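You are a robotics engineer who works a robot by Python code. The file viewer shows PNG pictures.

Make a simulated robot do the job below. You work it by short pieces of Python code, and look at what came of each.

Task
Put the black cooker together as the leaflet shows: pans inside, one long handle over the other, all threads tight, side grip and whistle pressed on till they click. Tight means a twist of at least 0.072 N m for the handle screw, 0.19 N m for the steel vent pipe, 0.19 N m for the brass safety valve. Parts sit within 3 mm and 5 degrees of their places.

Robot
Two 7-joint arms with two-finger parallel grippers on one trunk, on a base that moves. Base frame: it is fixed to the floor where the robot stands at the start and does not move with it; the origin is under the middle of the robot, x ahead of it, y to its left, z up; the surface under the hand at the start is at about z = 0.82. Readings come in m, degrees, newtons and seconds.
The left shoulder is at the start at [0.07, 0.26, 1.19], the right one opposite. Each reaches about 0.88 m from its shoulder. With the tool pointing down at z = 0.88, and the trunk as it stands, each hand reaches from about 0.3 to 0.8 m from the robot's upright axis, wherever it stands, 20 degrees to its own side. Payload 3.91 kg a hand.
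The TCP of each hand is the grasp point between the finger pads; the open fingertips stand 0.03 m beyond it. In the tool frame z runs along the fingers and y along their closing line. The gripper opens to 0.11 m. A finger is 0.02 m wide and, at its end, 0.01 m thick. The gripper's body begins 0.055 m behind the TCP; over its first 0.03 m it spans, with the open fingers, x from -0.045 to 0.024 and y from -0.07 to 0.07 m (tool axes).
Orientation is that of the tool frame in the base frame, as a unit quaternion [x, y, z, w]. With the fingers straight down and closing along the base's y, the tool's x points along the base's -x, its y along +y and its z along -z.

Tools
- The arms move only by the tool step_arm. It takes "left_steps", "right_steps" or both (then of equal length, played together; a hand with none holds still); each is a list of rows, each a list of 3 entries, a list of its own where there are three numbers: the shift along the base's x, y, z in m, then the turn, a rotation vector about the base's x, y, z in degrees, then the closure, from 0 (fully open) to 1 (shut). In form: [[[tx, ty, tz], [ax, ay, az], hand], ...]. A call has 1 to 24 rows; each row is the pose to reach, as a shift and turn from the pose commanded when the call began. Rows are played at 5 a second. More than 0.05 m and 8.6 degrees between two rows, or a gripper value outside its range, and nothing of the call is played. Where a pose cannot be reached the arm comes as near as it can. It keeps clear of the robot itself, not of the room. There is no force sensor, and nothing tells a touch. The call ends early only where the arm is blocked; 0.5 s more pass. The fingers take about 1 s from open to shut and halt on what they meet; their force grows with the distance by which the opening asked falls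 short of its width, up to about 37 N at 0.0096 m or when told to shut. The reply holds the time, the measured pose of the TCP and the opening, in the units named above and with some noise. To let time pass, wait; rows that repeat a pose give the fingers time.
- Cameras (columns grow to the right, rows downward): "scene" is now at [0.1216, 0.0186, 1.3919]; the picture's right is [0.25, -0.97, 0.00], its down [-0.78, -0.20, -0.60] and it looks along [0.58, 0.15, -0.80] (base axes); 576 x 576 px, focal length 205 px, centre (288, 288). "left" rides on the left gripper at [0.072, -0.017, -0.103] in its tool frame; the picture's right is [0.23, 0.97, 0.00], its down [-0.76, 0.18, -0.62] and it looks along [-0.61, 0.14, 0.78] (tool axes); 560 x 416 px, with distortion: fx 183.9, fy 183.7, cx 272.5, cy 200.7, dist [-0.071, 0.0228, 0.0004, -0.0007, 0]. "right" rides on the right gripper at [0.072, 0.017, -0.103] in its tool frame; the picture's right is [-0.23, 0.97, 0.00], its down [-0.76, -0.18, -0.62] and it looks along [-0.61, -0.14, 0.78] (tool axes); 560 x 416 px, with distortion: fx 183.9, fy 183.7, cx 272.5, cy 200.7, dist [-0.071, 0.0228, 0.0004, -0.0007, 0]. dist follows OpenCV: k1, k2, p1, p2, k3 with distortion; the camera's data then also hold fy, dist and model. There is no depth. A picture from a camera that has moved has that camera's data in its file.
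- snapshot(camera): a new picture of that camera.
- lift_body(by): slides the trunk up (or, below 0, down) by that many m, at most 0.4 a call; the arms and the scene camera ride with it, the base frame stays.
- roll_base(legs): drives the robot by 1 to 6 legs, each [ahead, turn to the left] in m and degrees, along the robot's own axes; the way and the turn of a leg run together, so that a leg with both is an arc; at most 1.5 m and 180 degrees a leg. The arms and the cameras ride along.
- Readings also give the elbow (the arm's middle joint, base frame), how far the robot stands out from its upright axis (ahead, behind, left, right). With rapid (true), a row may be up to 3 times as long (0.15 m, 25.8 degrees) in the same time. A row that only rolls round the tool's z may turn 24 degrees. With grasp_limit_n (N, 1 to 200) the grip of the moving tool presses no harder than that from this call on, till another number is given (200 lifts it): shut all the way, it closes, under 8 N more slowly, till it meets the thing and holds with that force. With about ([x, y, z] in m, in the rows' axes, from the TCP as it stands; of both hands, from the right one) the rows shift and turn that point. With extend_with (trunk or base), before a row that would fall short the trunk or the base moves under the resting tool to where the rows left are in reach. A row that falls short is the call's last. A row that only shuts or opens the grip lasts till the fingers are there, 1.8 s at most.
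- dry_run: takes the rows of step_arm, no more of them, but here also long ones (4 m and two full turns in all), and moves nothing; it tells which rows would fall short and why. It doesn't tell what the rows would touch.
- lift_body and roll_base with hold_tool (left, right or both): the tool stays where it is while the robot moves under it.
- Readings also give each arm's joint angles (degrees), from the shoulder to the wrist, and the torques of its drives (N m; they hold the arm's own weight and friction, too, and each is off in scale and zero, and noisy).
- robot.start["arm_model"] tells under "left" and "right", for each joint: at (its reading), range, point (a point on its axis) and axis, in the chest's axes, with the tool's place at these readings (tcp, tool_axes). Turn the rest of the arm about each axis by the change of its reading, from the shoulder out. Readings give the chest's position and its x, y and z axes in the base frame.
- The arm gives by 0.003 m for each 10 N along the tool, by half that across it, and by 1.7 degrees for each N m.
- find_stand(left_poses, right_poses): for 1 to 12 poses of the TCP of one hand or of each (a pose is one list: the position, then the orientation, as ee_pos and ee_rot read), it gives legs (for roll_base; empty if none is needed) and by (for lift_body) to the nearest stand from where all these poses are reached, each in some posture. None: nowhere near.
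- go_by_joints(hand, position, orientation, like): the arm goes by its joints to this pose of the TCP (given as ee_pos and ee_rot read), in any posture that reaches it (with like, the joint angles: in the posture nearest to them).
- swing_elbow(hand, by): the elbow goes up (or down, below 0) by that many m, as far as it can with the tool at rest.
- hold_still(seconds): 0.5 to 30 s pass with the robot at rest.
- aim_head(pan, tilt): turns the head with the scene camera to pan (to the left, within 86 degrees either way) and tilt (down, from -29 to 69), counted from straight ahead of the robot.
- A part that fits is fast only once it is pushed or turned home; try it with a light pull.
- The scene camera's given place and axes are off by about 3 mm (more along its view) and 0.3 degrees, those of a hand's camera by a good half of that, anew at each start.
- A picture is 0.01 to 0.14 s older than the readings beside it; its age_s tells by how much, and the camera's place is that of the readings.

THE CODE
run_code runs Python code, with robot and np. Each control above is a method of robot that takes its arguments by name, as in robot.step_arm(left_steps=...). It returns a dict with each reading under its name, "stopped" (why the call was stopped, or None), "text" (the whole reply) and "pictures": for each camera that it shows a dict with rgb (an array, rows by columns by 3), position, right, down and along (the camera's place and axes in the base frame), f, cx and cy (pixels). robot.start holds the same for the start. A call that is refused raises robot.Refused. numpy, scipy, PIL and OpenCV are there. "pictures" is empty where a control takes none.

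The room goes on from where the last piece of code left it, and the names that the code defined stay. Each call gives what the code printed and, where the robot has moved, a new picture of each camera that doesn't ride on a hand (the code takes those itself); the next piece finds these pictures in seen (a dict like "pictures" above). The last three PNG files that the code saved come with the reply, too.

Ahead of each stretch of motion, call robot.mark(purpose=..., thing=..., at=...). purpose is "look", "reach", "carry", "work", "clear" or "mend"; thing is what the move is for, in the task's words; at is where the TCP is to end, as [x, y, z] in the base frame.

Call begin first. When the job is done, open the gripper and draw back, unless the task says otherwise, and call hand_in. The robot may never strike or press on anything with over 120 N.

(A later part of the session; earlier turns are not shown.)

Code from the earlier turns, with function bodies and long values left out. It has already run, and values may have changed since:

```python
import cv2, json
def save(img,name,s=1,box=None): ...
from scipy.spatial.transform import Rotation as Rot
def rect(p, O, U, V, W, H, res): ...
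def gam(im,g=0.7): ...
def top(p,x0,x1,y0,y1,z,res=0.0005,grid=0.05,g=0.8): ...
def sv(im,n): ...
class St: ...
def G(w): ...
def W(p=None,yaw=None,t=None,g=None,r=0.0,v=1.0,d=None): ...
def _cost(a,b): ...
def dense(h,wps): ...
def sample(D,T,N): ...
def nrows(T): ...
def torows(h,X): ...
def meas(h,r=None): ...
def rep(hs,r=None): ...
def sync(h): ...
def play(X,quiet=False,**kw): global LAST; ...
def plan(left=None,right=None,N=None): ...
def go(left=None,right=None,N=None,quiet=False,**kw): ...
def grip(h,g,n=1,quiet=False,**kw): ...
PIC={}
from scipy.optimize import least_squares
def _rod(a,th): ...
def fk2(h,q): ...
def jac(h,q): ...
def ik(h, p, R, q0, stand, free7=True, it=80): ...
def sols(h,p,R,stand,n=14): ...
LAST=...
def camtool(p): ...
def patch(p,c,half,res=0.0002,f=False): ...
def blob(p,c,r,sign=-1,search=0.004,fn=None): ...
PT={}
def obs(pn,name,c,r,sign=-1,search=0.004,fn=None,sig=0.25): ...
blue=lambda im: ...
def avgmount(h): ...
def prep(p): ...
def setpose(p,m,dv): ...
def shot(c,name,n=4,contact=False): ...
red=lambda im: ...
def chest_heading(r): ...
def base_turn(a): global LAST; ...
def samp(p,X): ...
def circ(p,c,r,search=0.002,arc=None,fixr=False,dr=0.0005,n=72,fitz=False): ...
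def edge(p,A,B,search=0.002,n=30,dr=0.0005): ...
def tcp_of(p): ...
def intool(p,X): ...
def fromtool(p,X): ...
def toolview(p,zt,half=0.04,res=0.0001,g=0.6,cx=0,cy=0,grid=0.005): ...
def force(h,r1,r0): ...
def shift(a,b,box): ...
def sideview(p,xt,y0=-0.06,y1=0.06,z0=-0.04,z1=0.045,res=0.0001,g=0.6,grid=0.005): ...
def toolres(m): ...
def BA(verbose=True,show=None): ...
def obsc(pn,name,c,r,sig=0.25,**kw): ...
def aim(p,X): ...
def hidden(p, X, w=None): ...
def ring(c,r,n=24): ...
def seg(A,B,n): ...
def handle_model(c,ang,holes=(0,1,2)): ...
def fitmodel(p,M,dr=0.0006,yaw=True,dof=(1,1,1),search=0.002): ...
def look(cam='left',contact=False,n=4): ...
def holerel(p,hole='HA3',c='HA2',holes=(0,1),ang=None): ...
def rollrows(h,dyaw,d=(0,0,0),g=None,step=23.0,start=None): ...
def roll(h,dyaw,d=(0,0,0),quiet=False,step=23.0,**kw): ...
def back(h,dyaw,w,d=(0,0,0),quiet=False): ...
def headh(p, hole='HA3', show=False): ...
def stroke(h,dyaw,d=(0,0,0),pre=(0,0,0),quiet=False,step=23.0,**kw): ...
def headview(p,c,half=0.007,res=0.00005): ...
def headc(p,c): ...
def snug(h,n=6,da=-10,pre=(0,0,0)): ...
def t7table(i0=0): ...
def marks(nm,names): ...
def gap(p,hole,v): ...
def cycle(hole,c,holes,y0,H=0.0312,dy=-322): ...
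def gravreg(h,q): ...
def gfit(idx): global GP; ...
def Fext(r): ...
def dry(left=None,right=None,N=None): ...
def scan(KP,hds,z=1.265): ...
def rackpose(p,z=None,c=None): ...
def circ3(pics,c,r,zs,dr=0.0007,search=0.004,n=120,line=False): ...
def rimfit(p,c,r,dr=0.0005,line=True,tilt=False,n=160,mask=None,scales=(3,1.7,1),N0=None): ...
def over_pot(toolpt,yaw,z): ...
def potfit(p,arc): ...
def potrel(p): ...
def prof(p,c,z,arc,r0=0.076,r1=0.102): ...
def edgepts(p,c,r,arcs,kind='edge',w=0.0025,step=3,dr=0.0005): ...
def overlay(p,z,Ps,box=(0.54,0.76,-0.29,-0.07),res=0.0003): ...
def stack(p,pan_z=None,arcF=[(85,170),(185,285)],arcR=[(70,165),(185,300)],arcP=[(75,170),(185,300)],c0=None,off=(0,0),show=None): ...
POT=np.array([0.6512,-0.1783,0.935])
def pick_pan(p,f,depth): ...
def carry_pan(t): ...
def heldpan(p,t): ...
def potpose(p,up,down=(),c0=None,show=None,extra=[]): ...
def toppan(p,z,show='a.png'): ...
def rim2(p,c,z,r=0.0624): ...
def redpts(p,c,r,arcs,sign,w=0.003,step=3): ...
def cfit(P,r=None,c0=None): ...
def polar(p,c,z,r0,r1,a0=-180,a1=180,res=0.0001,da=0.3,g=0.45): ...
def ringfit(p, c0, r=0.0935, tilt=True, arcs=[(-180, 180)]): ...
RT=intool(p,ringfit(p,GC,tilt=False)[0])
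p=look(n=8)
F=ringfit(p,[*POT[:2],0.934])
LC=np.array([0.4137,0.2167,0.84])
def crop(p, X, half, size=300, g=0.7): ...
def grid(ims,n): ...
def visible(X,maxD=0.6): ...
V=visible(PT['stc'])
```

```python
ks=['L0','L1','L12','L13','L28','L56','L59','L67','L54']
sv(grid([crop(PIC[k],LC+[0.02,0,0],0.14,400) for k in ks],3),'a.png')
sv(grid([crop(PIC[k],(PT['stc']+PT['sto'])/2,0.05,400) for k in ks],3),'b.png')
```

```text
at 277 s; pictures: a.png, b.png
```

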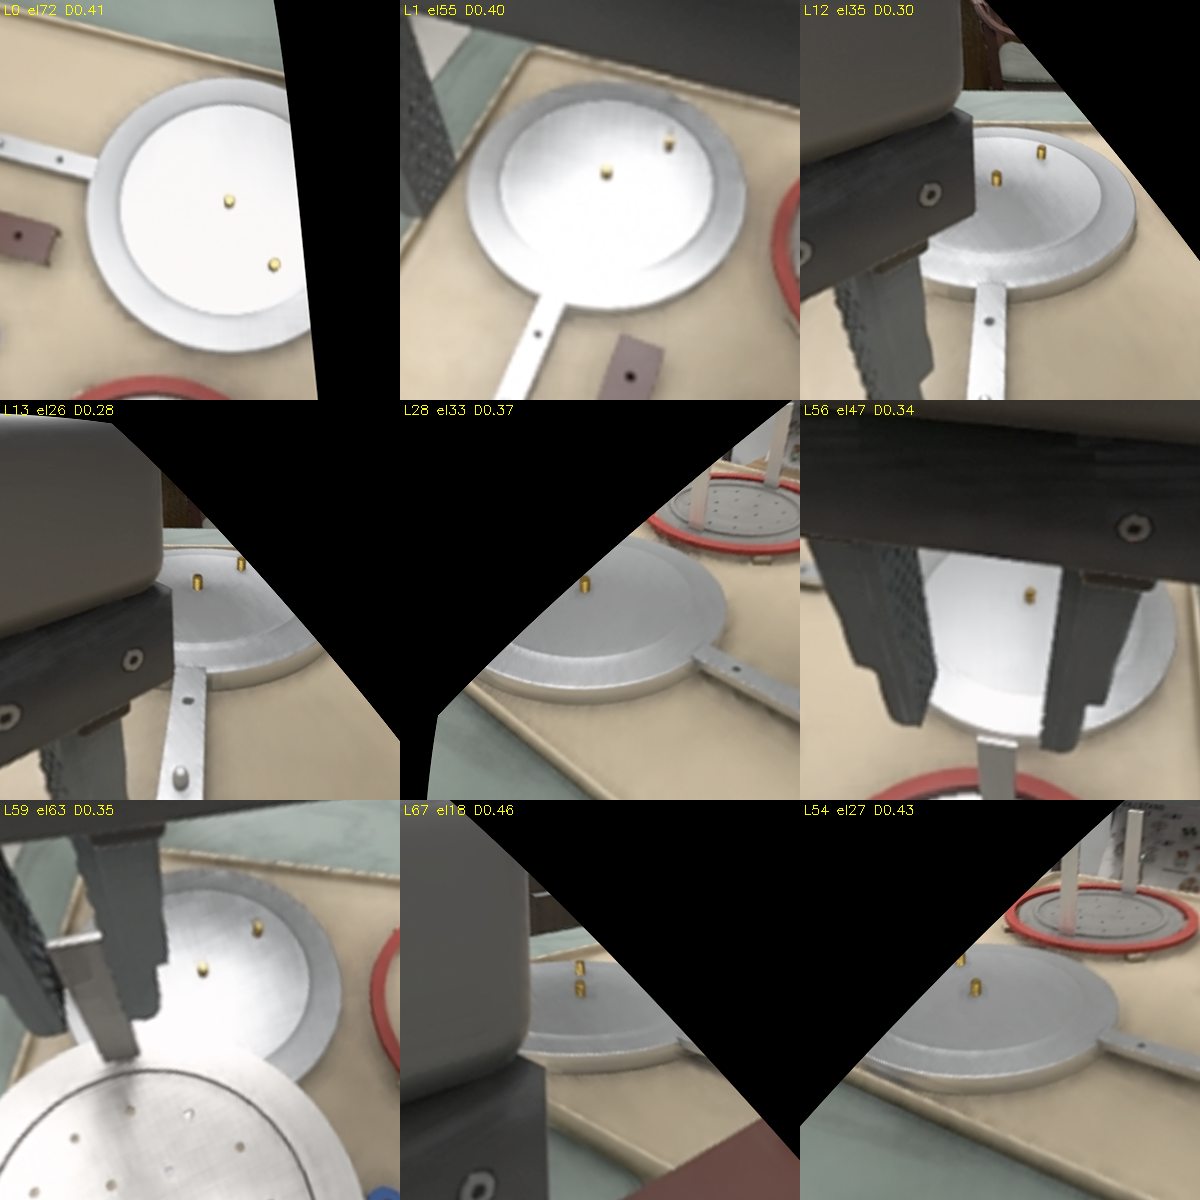

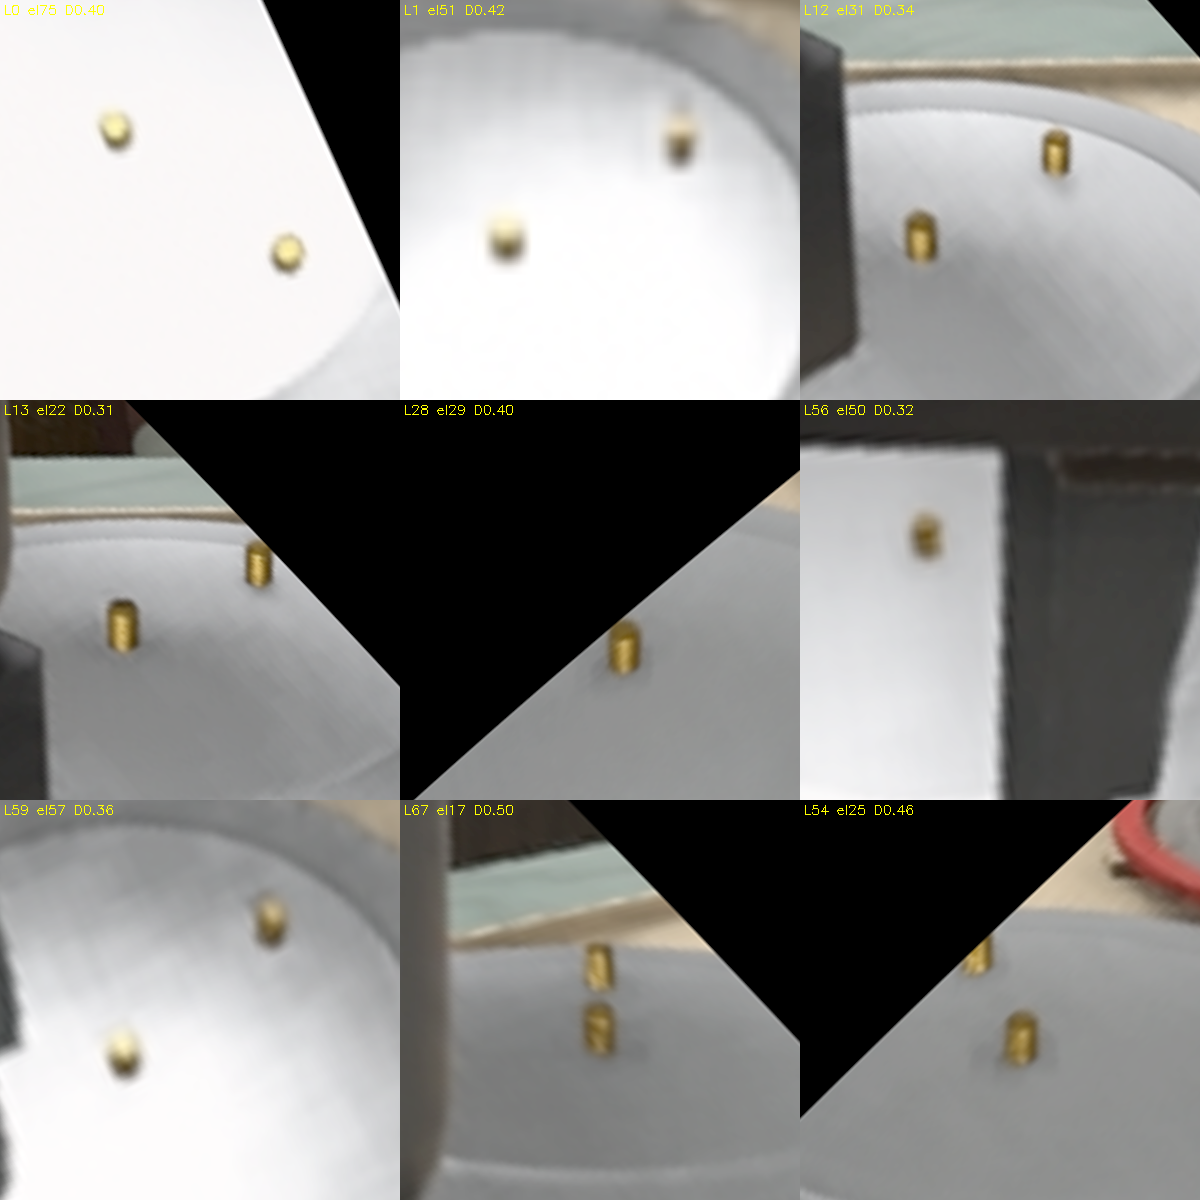

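```python
path=[W(p=[0.61,0.13,1.0],yaw=-150,r=0.08),W(p=[0.4127,0.2167,0.95],yaw=-94.9,g=G(0.024),r=0.045),W(p=[0.4127,0.2167,0.892])]
ok=dry(left=path)
ok2=dry(left=path+[W(p=[0.4127,0.2167,0.87]),W(p=[0.4127,0.2167,0.93]),W(p=[0.56,0.2,0.99],yaw=-40),W(p=[0.645,0.0,1.005],yaw=-4.9),W(p=[0.65,-0.179,1.0]),W(p=[0.65,-0.179,0.965])])
if ok and ok2:
    robot.mark(purpose='reach',thing='lid',at=[0.4137,0.2167,0.870])
    go(left=path)
    p=look(n=8);print(p['name'],tcp_of(p));save(gam(p['rgb'],0.9),'a.png',2)
    sv(top(p,0.30,0.66,0.10,0.33,0.839,res=0.0003,grid=0.02,g=1.2),'b.png')
```

```text
14 rows: left hand would fall short: row 12 (row 12: joint 3, 4 at its end (1 is at the shoulder); short by 0.012 m and 3.0 degrees; another posture of the arm reaches the last pose; with extend_with the robot looks for a place from which the rows are in reach)
32 rows: left hand would fall short: row 9 (row 9: joint 3, 4 at its end (1 is at the shoulder); short by 0.011 m and 2.0 degrees; another posture of the arm reaches the last pose; with extend_with the robot looks for a place from which the rows are in reach)
at 277 s; pictures: scene
```

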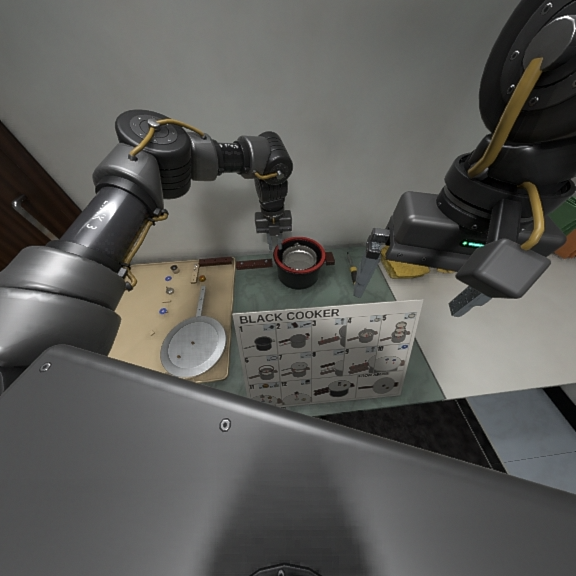

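```python
path=[W(p=[0.62,0.12,0.995],yaw=-150,r=0.08),W(p=[0.45,0.215,0.91],yaw=-100,g=G(0.024),r=0.035),W(p=[0.4127,0.2167,0.89],yaw=-94.9)]
ok=dry(left=path)
ok2=dry(left=path+[W(p=[0.4127,0.2167,0.87]),W(p=[0.4127,0.2167,0.895]),W(p=[0.47,0.215,0.935],yaw=-75),W(p=[0.58,0.17,0.995],yaw=-25),W(p=[0.645,0.0,1.005],yaw=-4.9),W(p=[0.65,-0.179,1.0]),W(p=[0.65,-0.179,0.965])])
print(ok,ok2)
if ok and ok2:
    robot.mark(purpose='reach',thing='lid',at=[0.4137,0.2167,0.870])
    go(left=path)
    p=look(n=8);print(p['name'],tcp_of(p));save(gam(p['rgb'],0.9),'a.png',2)
    sv(top(p,0.30,0.66,0.10,0.33,0.839,res=0.0003,grid=0.02,g=1.2),'b.png')
```

```text
13 rows: every row is in reach
31 rows: every row is in reach
True True
left p [0.4136 0.2168 0.8882] err mm [ 0.9  0.1 -1.8] yaw -95.1 (-0.21) tilt [-0.01 -0.32] open 0.0234 
   q [92.0, 63.5, -125.9, 142.0, -66.6, -26.0, 92.8] tq [11.61, -1.19, 4.09, 2.64, 0.15, 0.21, 0.16] elb [0.4876, 0.4206, 1.2446]
   t 280.3 chest [-0.0006, 0.002, 1.2573] stopped None
L94 [0.4133 0.2165 0.8888]
at 280 s; pictures: scene, a.png, b.png
```

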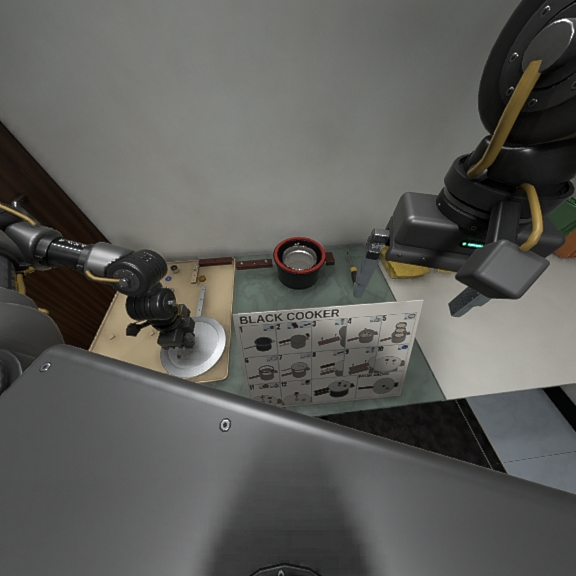

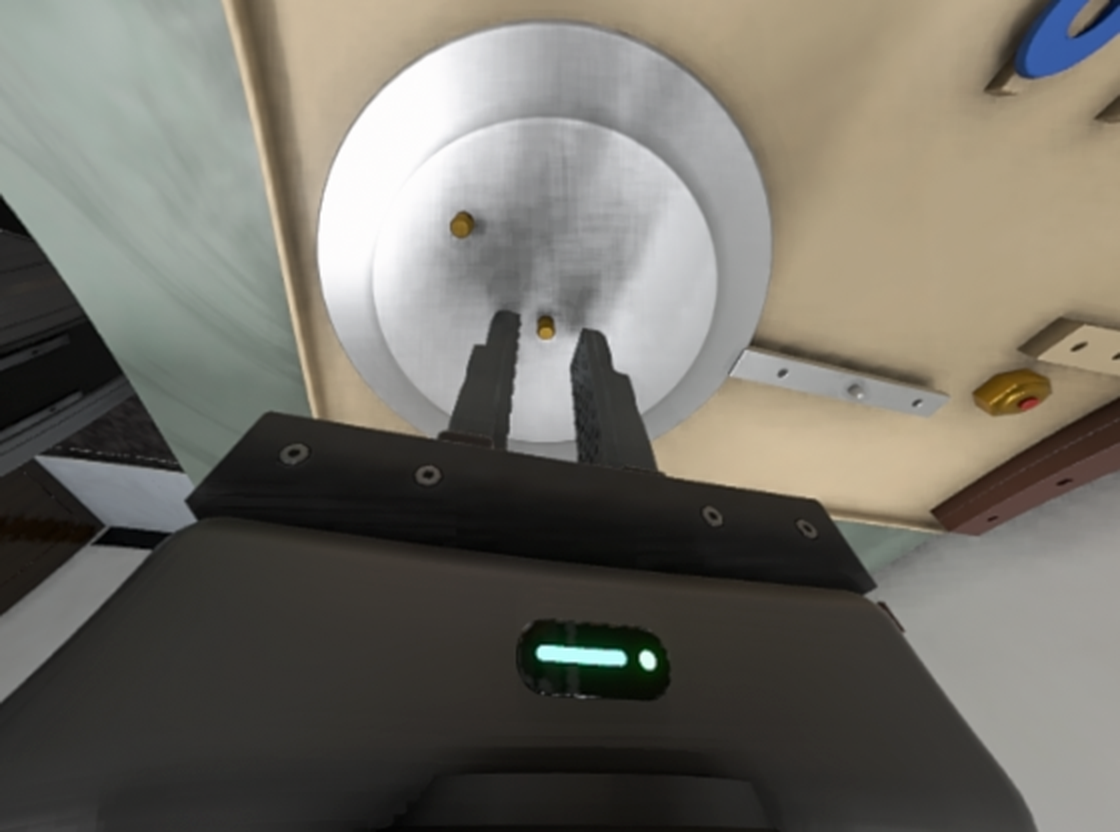

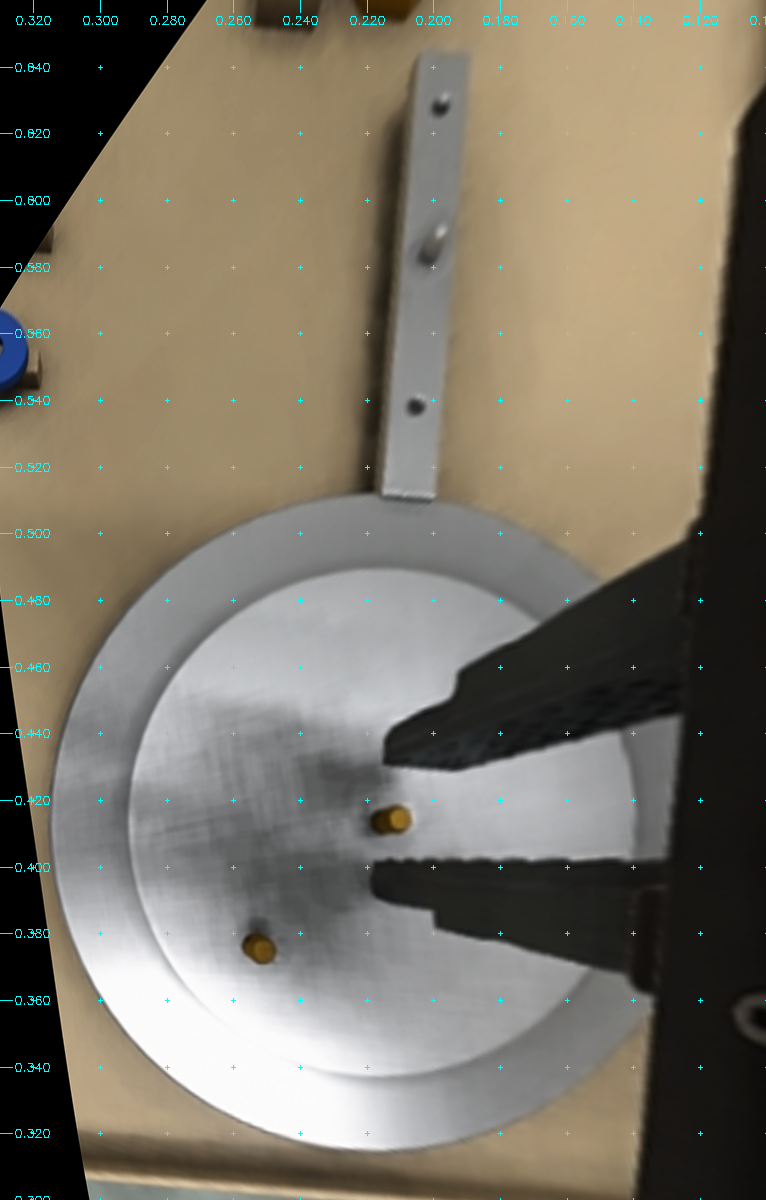

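```python
def fit3(ks,c,r,arcs=[(-180,180)],kind='edge'):
    c=np.array(c,float)
    for w in (0.004,0.002):
        O=[(PIC[k],edgepts(PIC[k],c,r,arcs,kind,w=w,step=4)) for k in ks];O=[(q,A) for q,A in O if len(A)>5]
        def res(x):
            out=[]
            for q,A in O:
                V=A-q['position'];Y=q['position']+V*((x[2]*1e-3-q['position'][2])/V[:,2])[:,None];out.append((np.linalg.norm(Y[:,:2]-x[:2]*1e-3,axis=1)*1e3-x[3])/0.4)
            return np.concatenate(out)
        s=least_squares(res,np.r_[c,r]*1e3,loss='cauchy');c=s.x[:3]*1e-3;r=s.x[3]*1e-3
    return np.round(c,4),round(r,4),np.median(np.abs(s.fun))*0.4
for ks in (['L94','L0','L1','L12','L59'],['L94','L1','L12'],['L94','L28','L54'],['L94','L0','L59']):
    print(ks,fit3(ks,[0.4137,0.216,0.841],0.0755),fit3(ks,[0.4137,0.216,0.837],0.0995))
ims=[]
for k in ['L94','L12','L13','L28','L54','L67']:
    q=PIC[k];X=np.array([0.4137,0.2163,0.845]);im=crop(q,X,0.02,400)
    d=X-q['position'];ce=np.hypot(*d[:2])/np.linalg.norm(d)
    for z in (0.835,0.84,0.845,0.85,0.855):
        j=int(200-(z-0.845)*ce/0.0001);cv2.line(im,(250,j),(280,j),(255,0,0),1);cv2.putText(im,'%.3f'%z,(285,j+4),0,0.4,(255,0,0),1)
    ims.append(im)
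sv(grid(ims,3),'a.png')
```

```text
['L94', 'L0', 'L1', 'L12', 'L59'] (array([0.4133, 0.2156, 0.8396]), np.float64(0.076), np.float64(0.3453314600838979)) (array([0.4135, 0.2155, 0.8374]), np.float64(0.0996), np.float64(0.3761245975391745))
['L94', 'L1', 'L12'] (array([0.4132, 0.2156, 0.8394]), np.float64(0.0759), np.float64(0.2827362436267009)) (array([0.4135, 0.2153, 0.8376]), np.float64(0.0996), np.float64(0.44870313622563884))
['L94', 'L28', 'L54'] (array([0.4134, 0.2163, 0.8401]), np.float64(0.0755), np.float64(0.19009975595542983)) (array([0.4137, 0.2157, 0.8369]), np.float64(0.0995), np.float64(0.2921979089169042))
['L94', 'L0', 'L59'] (array([0.4134, 0.2154, 0.8389]), np.float64(0.0762), np.float64(0.22227772400476908)) (array([0.4135, 0.2155, 0.8367]), np.float64(0.0997), np.float64(0.20040651450634073))
at 280 s; pictures: a.png
```

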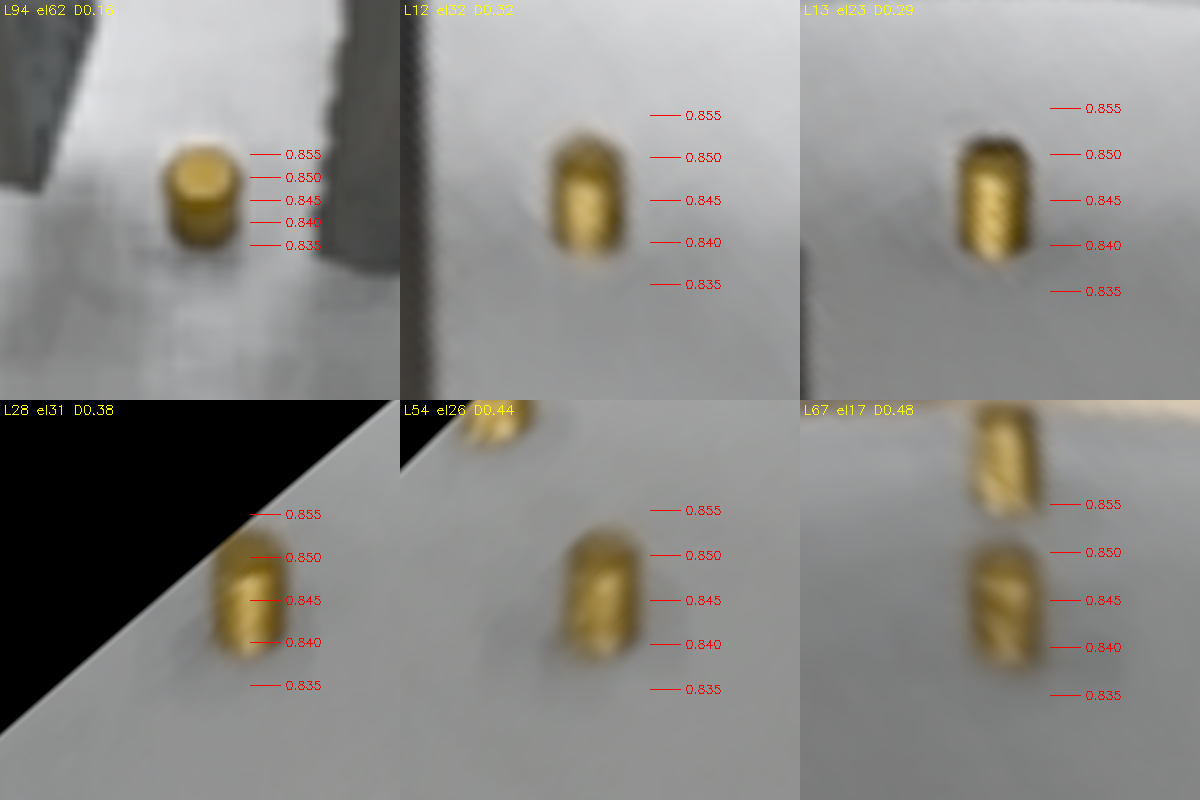

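```python
def lidfit(p,c0,tilt=True,r=0.0996,arcs=[(-180,180)],kind='edge',ws=(0.003,0.0015)):
    c=np.array(c0,float);t=np.zeros(2)
    for w in ws:
        R=Rot.from_rotvec(np.radians([t[0],t[1],0]));UV=[]
        for a0,a1 in arcs:
          for a in np.radians(np.arange(a0,a1,3)):
            ev=R.apply([np.cos(a),np.sin(a),0]);off=np.arange(-w,w,0.00005);X=c+np.outer(r+off,ev)
            if hidden(p,X[[0,-1]]).any(): continue
            g=np.linalg.norm(samp(p,X+ev*0.0005)-samp(p,X-ev*0.0005),axis=1);k=g.argmax()
            if 0<k<len(g)-1 and g[k]>4: UV.append(X[k])
        V=np.array(UV)-p['position']
        def res(x):
            C=x[:3]*1e-3;n=Rot.from_rotvec(np.radians([x[3],x[4],0])*tilt).apply([0,0,1]);s=((C-p['position'])@n)/(V@n);Y=p['position']+V*s[:,None]
            return np.r_[(np.linalg.norm(Y-C,axis=1)-r)/0.0002,x[3:]*0.2]
        s=least_squares(res,np.r_[c*1e3,t],loss='cauchy');c=s.x[:3]*1e-3;t=s.x[3:]*tilt
    return c,np.round(t,2),'mad %.2f n %d'%(np.median(np.abs(s.fun))*0.2,len(V))
F1=lidfit(p,[0.4135,0.2155,0.837],False);F2=lidfit(p,[0.4135,0.2155,0.840],False,r=0.0757);print(F1,F2)
print(lidfit(p,[0.4135,0.2155,0.837],True),lidfit(p,[0.4135,0.2155,0.840],True,r=0.0757))
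X=(F1[0]+F2[0])/2;X[2]=(F1[0][2]+0.003+F2[0][2])/2+0.031
c=aim(p,X);print(X,c)
assert abs(c[2]-0.872)<0.002
go(left=[W(p=c,v=0.5)],quiet=True);print(Fext(LAST));grip('left',1.0);print(Fext(LAST))
p=look(n=8,contact=True);print(p['name'],tcp_of(p));save(gam(p['rgb'],0.9),'a.png',2)
save(gam(p['rgb'],0.7),'b.png',8,box=(225,120,335,220))
for r_,z_ in ((0.0996,0.837),(0.0757,0.84)):
    F=lidfit(p,[0.4135,0.2155,z_],True,r=r_);print(F,np.round(intool(p,F[0])*1e3,1))
```

```text
(array([0.4135, 0.2154, 0.8369]), array([0., 0.]), 'mad 0.06 n 69') (array([0.4134, 0.216 , 0.8397]), array([0., 0.]), 'mad 0.05 n 84')
(array([0.4133, 0.2152, 0.8368]), array([ 0.48, -0.21]), 'mad 0.05 n 69') (array([0.4134, 0.216 , 0.8397]), array([ 0.03, -0.04]), 'mad 0.05 n 84')
[0.4134 0.2157 0.8708] [0.4129 0.2158 0.872 ]
(array([ 0.406 , -0.1625,  1.0903]), np.float64(-0.1153679743899155))
left p [0.4135 0.2165 0.8697] err mm [ 0.6  0.7 -2.3] yaw -95.1 (-0.21) tilt [-0.01 -0.32] open 0.0069 
   q [85.8, 63.5, -123.1, 138.7, -65.1, -28.5, 89.3] tq [10.45, -0.2, 3.4, 3.42, 0.0, 0.21, 0.24] elb [0.4847, 0.4232, 1.2305]
   t 281.7 chest [0.0003, -0.0008, 1.26] stopped None
(array([-0.7487,  0.4231, -0.0157]), np.float64(0.0046356382120391615))
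L95 [0.4133 0.2162 0.8699]
(array([0.4132, 0.215 , 0.8373]), array([ 0.59, -0.32]), 'mad 0.06 n 63') [-1.2 -0.2 32.6]
(array([0.4132, 0.2158, 0.8402]), array([ 0.24, -0.2 ]), 'mad 0.05 n 80') [-0.4 -0.2 29.8]
at 282 s; pictures: scene, a.png, b.png
```

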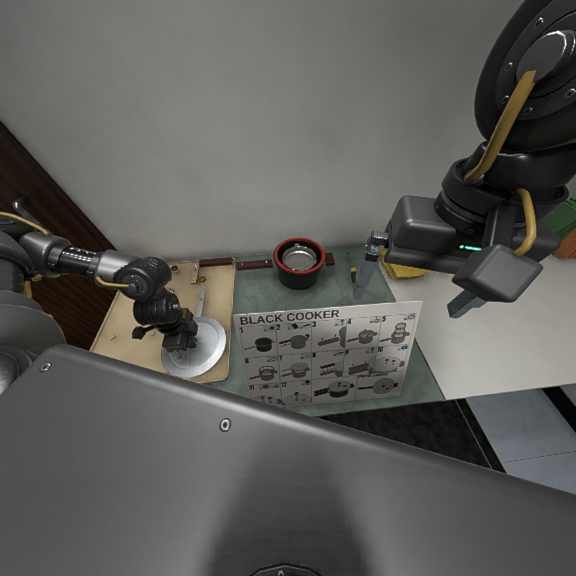

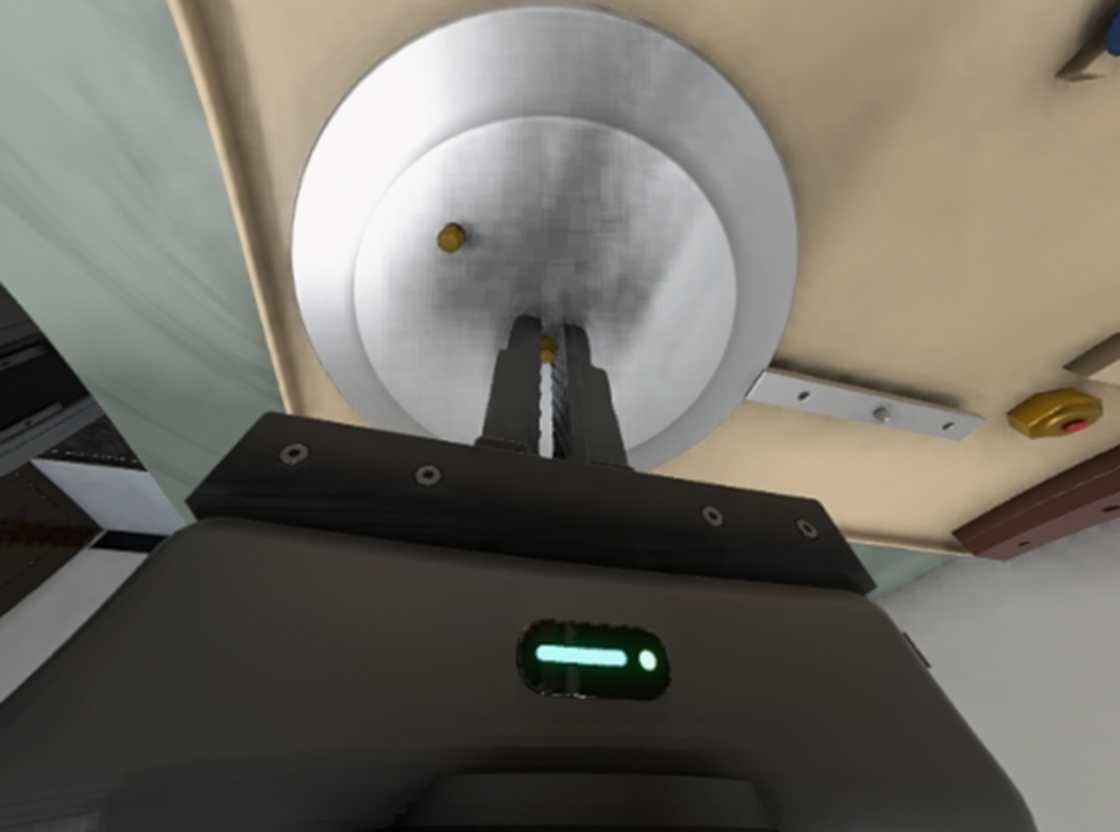

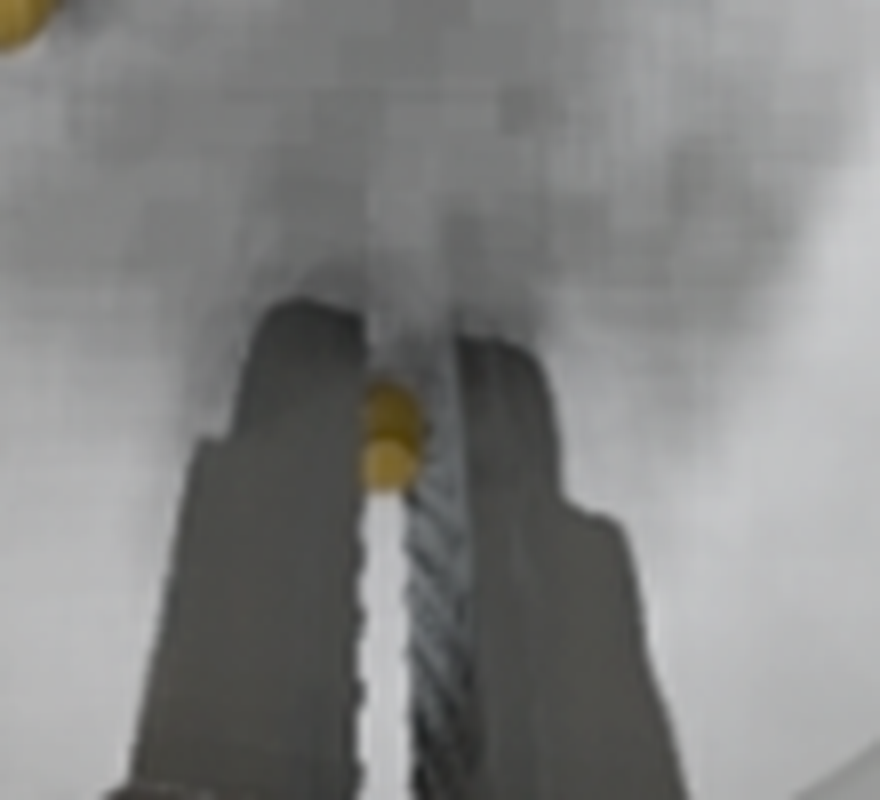

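```python
pg=p
robot.mark(purpose='carry',thing='lid',at=[0.651,-0.178,0.970])
go(left=[W(d=[0,0,0.02],v=0.45)])
print(Fext(LAST))
p=look(n=6,contact=True)
def lidtool(p,pr=True):
    F=lidfit(p,fromtool(p,[-0.0005,-0.0002,0.0298]),True,r=0.0757);R=Rot.from_rotvec(p['dv'][3:])*p['Rt'];n=R.inv().apply(Rot.from_rotvec(np.radians([*F[1],0])).apply([0,0,-1]))
    if pr: print(p['name'],'lid',F,'tool',np.round(intool(p,F[0])*1e3,1),'tilt in tool',np.round(np.degrees(n[:2]),2))
    return F
lidtool(pg);F=lidtool(p);print('tang px shift',shift(pg,p,(385,190,415,205)),shift(pg,p,(215,108,237,128)))
save(gam(p['rgb'],0.9),'a.png',2)
```

```text
left p [0.4139 0.2177 0.8908] err mm [ 1.   1.9 -1.2] yaw -95.1 (-0.21) tilt [-0.01 -0.16] open 0.0069 
   q [89.3, 64.2, -122.4, 141.8, -68.4, -25.7, 92.6] tq [11.61, -1.38, 4.24, 3.34, -0.12, 0.05, 0.27] elb [0.4844, 0.4245, 1.2417]
   t 282.4 chest [-0.0, -0.0007, 1.2599] stopped None
(array([0.1961, 0.7484, 4.8493]), np.float64(0.034503240582678035))
L95 lid (array([0.4132, 0.2158, 0.8402]), array([ 0.25, -0.2 ]), 'mad 0.06 n 80') tool [-0.4 -0.2 29.7] tilt in tool [ 0.28 -0.12]
L96 lid (array([0.4134, 0.2169, 0.8612]), array([ 0.34, -0.21]), 'mad 0.06 n 80') tool [-0.4 -0.2 29.7] tilt in tool [ 0.28 -0.05]
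tang px shift [0.24 0.06] [-0.07  0.01]
at 282 s; pictures: scene, a.png
```

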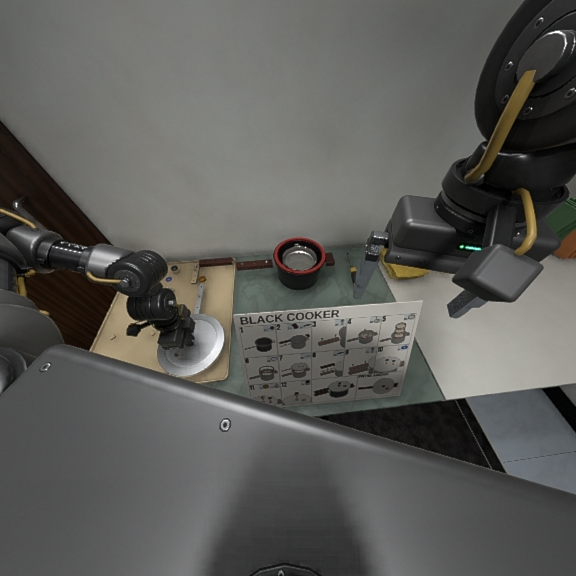

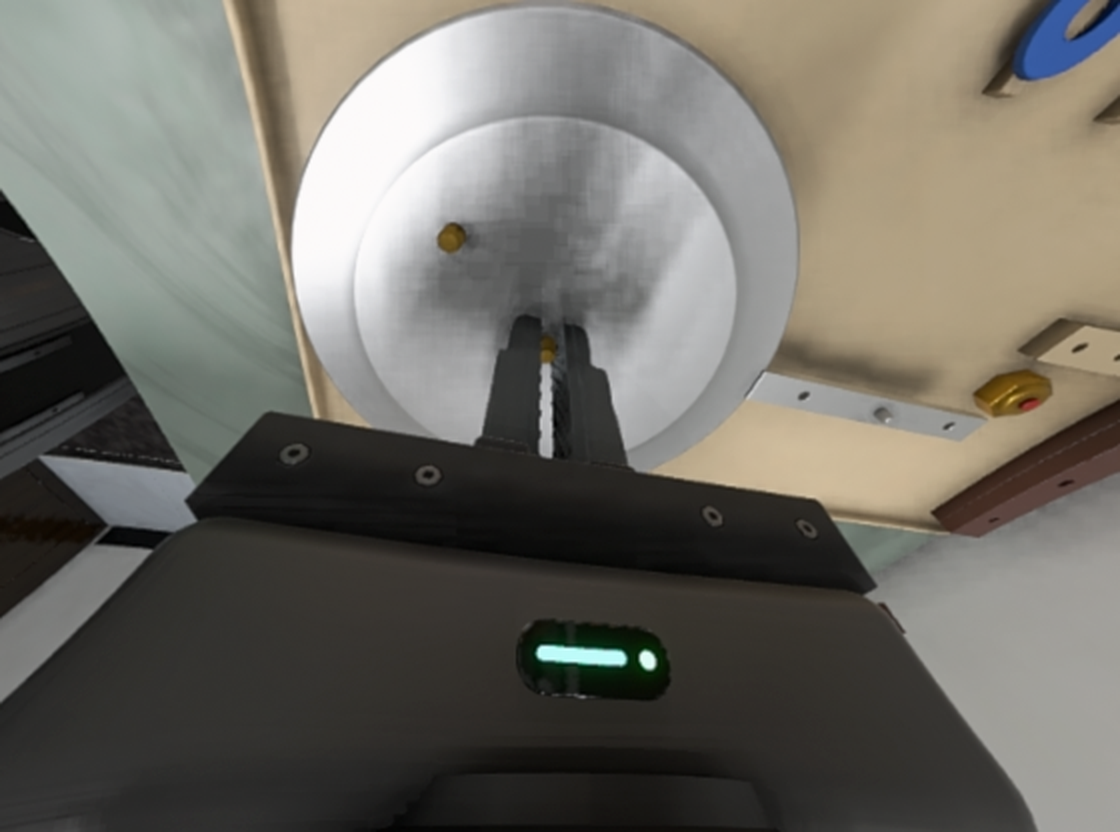

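```python
path=[W(p=[0.47,0.215,0.935],yaw=-78,r=0.04,v=0.7),W(p=[0.58,0.16,0.995],yaw=-28,r=0.06,v=0.8),W(p=[0.655,0.0,1.003],yaw=-4.9,r=0.05,v=0.8),W(p=[0.6565,-0.095,1.0],v=0.7)]
assert dry(left=path)
go(left=path)
p=look(n=8);print(tcp_of(p));F=lidtool(p)
save(gam(p['rgb'],0.7),'a.png',2)
sv(top(p,0.52,0.78,-0.33,-0.08,0.9355,res=0.0003,grid=0.02,g=0.7),'b.png')
```

```text
20 rows: every row is in reach
left p [ 0.6575 -0.0942  0.999 ] err mm [ 1.   0.8 -1. ] yaw -5.2 (-0.26) tilt [0. 0.] open 0.0069 
   q [100.0, 13.9, -113.5, 65.1, -74.7, 17.4, 161.5] tq [26.6, -0.99, 6.12, -1.82, 0.13, -0.04, 0.28] elb [0.5364, 0.1065, 1.3121]
   t 287.0 chest [-0.0001, -0.0001, 1.2596] stopped None
[ 0.6574 -0.0948  0.9994]
L97 lid (array([ 0.6579, -0.095 ,  0.9692]), array([-0.16,  0.35]), 'mad 0.04 n 48') tool [-0.6 -0.1 30.2] tilt in tool [ 0.39 -0.22]
at 287 s; pictures: scene, a.png, b.png
```

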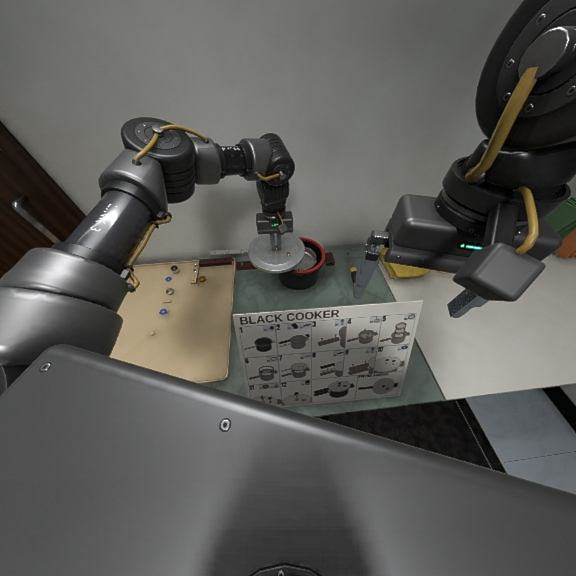

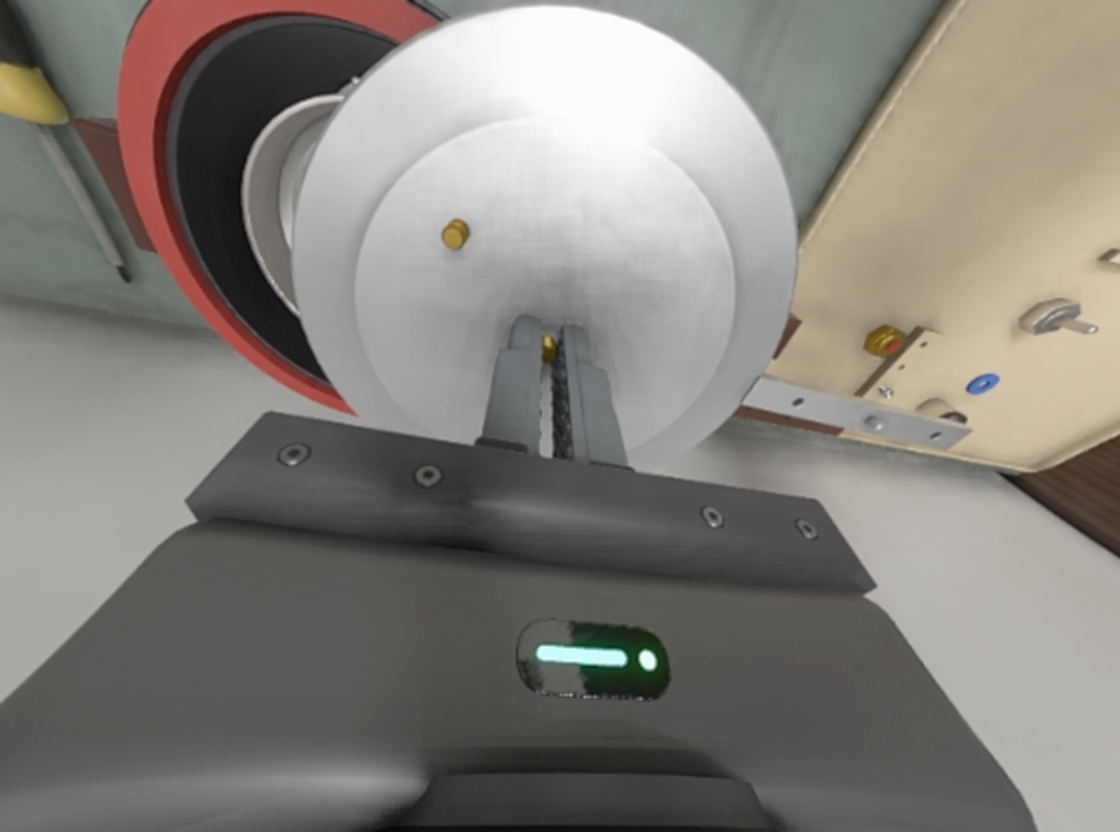

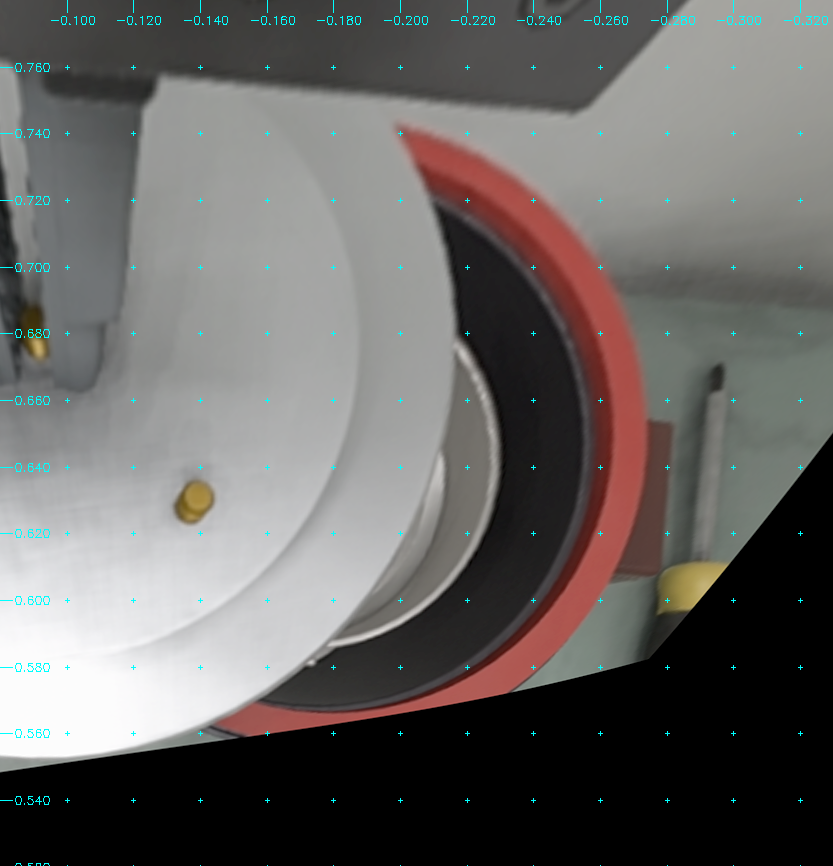

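```python
def tangdir(p,F,a0,dz=0.0,show=None):
    c=F[0];out=[]
    best=None
    for a in np.arange(a0-6,a0+6.01,0.1):
        u=np.array([np.cos(np.radians(a)),np.sin(np.radians(a)),0]);n=np.cross([0,0,1],u);C=c+[0,0,dz]
        sc=0
        for rr in (0.125,0.215):
            X=C+u*rr;ringp=np.array([X+0.004*(np.cos(t)*u+np.sin(t)*n) for t in np.linspace(0,6.28,12,endpoint=False)])
            sc+=samp(p,ringp).mean()-samp(p,X[None]).mean()
        if best is None or sc>best[0]: best=(sc,a)
    return best
for k,a0 in (('L94',-5),('L95',-5),('L96',-5),('L97',85)):
    q=PIC[k];Fq=lidtool(q,False) if k!='L94' else F2;print(k,tangdir(q,Fq,a0))
    a=np.radians(a0+138.3);X0=Fq[0]+[0.0528*np.cos(a),0.0528*np.sin(a),0.011];Xs=circ(q,X0,0.003,search=0.004,dr=0.0004);d=Xs[0]-Fq[0];print('   stud',np.round(Xs[0],4),round(Xs[1],4),'r %.4f ang %.2f'%(np.hypot(*d[:2]),np.degrees(np.arctan2(d[1],d[0]))))
Fg=ringfit(p,[*POT[:2],0.9355],tilt=False,arcs=[(-150,-15)]);print(Fg)
A=redpts(p,(*POT[:2],0.9355),0.0935,[(-150,-15)],-1,w=0.004,step=2);print(cfit(A,0.0935),cfit(A))
B=redpts(p,(*POT[:2],0.9355),0.083,[(-195,-165)],1,w=0.003,step=2);print(np.round(np.linalg.norm(B[:,:2]-POT[:2],axis=1)*1e3,1))
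print('pan',rimfit(p,[*POT[:2],0.918],0.0624,mask=lambda X,a:(a>195)&(a<315)))
sv(polar(p,POT,0.9355,0.070,0.108,-210,0,da=0.2,res=0.00013),'a.png')
sv(top(p,0.60,0.72,0.0,0.16,F[0][2],res=0.0002,grid=0.01,g=0.7),'b.png')
```

```text
L94 (np.float64(28.51857456937888), np.float64(-4.500000000000023))
   stud [0.3764 0.254  0.8507] 0.0034 r 0.0530 ang 134.22
L95 (np.float64(32.11626914120029), np.float64(-4.700000000000022))
   stud [0.3763 0.2541 0.8512] 0.0033 r 0.0532 ang 133.91
L96 (np.float64(33.83665460526848), np.float64(-4.700000000000022))
   stud [0.3764 0.2552 0.8722] 0.0033 r 0.0532 ang 134.08
L97 (np.float64(25.60844426170703), np.float64(83.89999999999972))
   stud [ 0.6183 -0.1307  0.9802] 0.0033 r 0.0534 ang -137.91
(array([ 0.6504, -0.1808,  0.9352]), array([0., 0.]), 'mad 0.14 n 42')
(array([ 0.6503, -0.1805]), 0.0935, 'mad 0.17 n 63') (array([ 0.6503, -0.1808]), np.float64(0.0932), 'mad 0.19 n 63')
[84.7 84.6 84.6 84.6 84.6 84.6 84.5 84.5 84.6 84.5 84.5 84.4 84.4 84.5 84.4]
pan (array([ 0.65  , -0.1817,  0.9182]), np.float64(4.38), array([], dtype=float64), np.int64(53))
at 287 s; pictures: a.png, b.png
```

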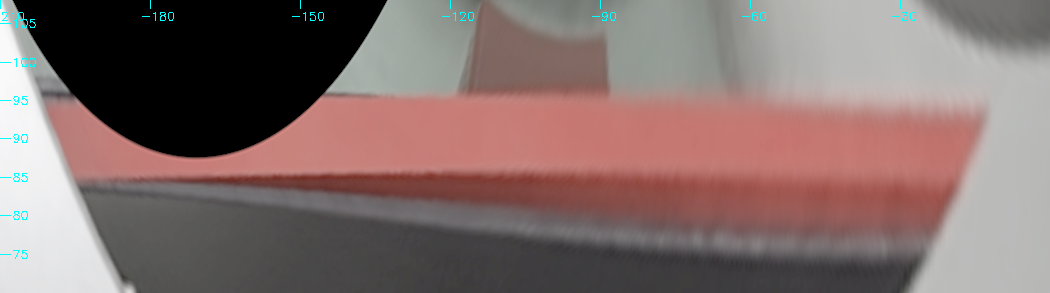

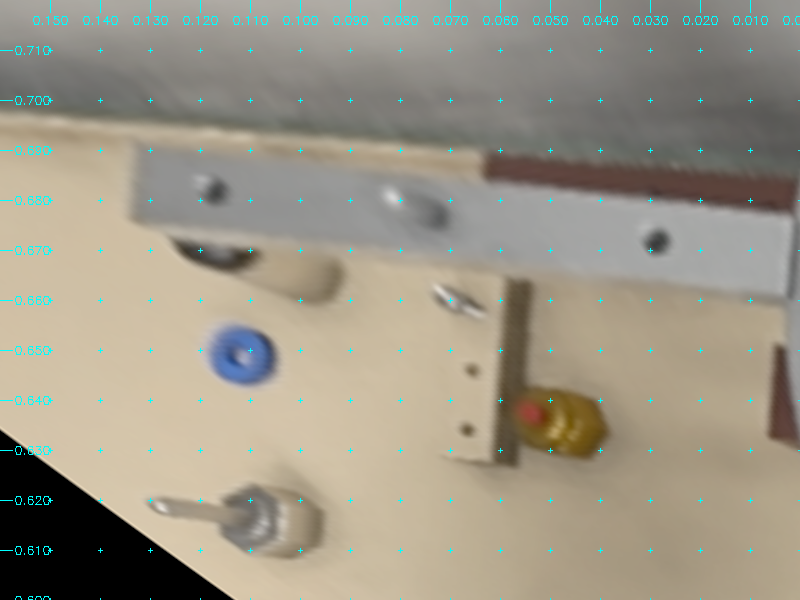

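```python
path=[W(d=[-0.0077,-0.0855,-0.004],yaw=-3.3,r=0.01,v=0.6),W(d=[0,0,-0.012],v=0.4)]
assert dry(left=path)
go(left=path)
p=look(n=10);print(tcp_of(p));F=lidtool(p);print(tangdir(p,F,85))
save(gam(p['rgb'],0.7),'a.png',2)
sv(top(p,0.62,0.72,-0.09,0.08,0.9054,res=0.00016,grid=0.01,g=0.6),'b.png')
save(gam(look('scene',n=10)['rgb'],0.7),'c.png',7,box=(230,200,360,310))
```

```text
5 rows: every row is in reach
left p [ 0.6494 -0.182   0.9835] err mm [ 0.6 -1.5 -0.5] yaw -3.3 (-0.02) tilt [ 0.34 -0.01] open 0.0069 
   q [96.3, -3.7, -120.0, 40.8, -74.2, 26.7, 158.2] tq [28.19, -0.28, 3.43, -2.82, -0.01, 0.05, 0.21] elb [0.4934, 0.0013, 1.2856]
   t 288.6 chest [-0.0004, -0.0006, 1.2596] stopped None
[ 0.6496 -0.1822  0.9834]
L98 lid (array([ 0.65  , -0.1822,  0.9533]), array([ 0.3 , -0.51]), 'mad 0.04 n 48') tool [-0.4 -0.1 30.1] tilt in tool [-0.51  0.02]
(np.float64(40.78097364696815), np.float64(85.29999999999964))
at 289 s; pictures: scene, a.png, b.png, c.png
```

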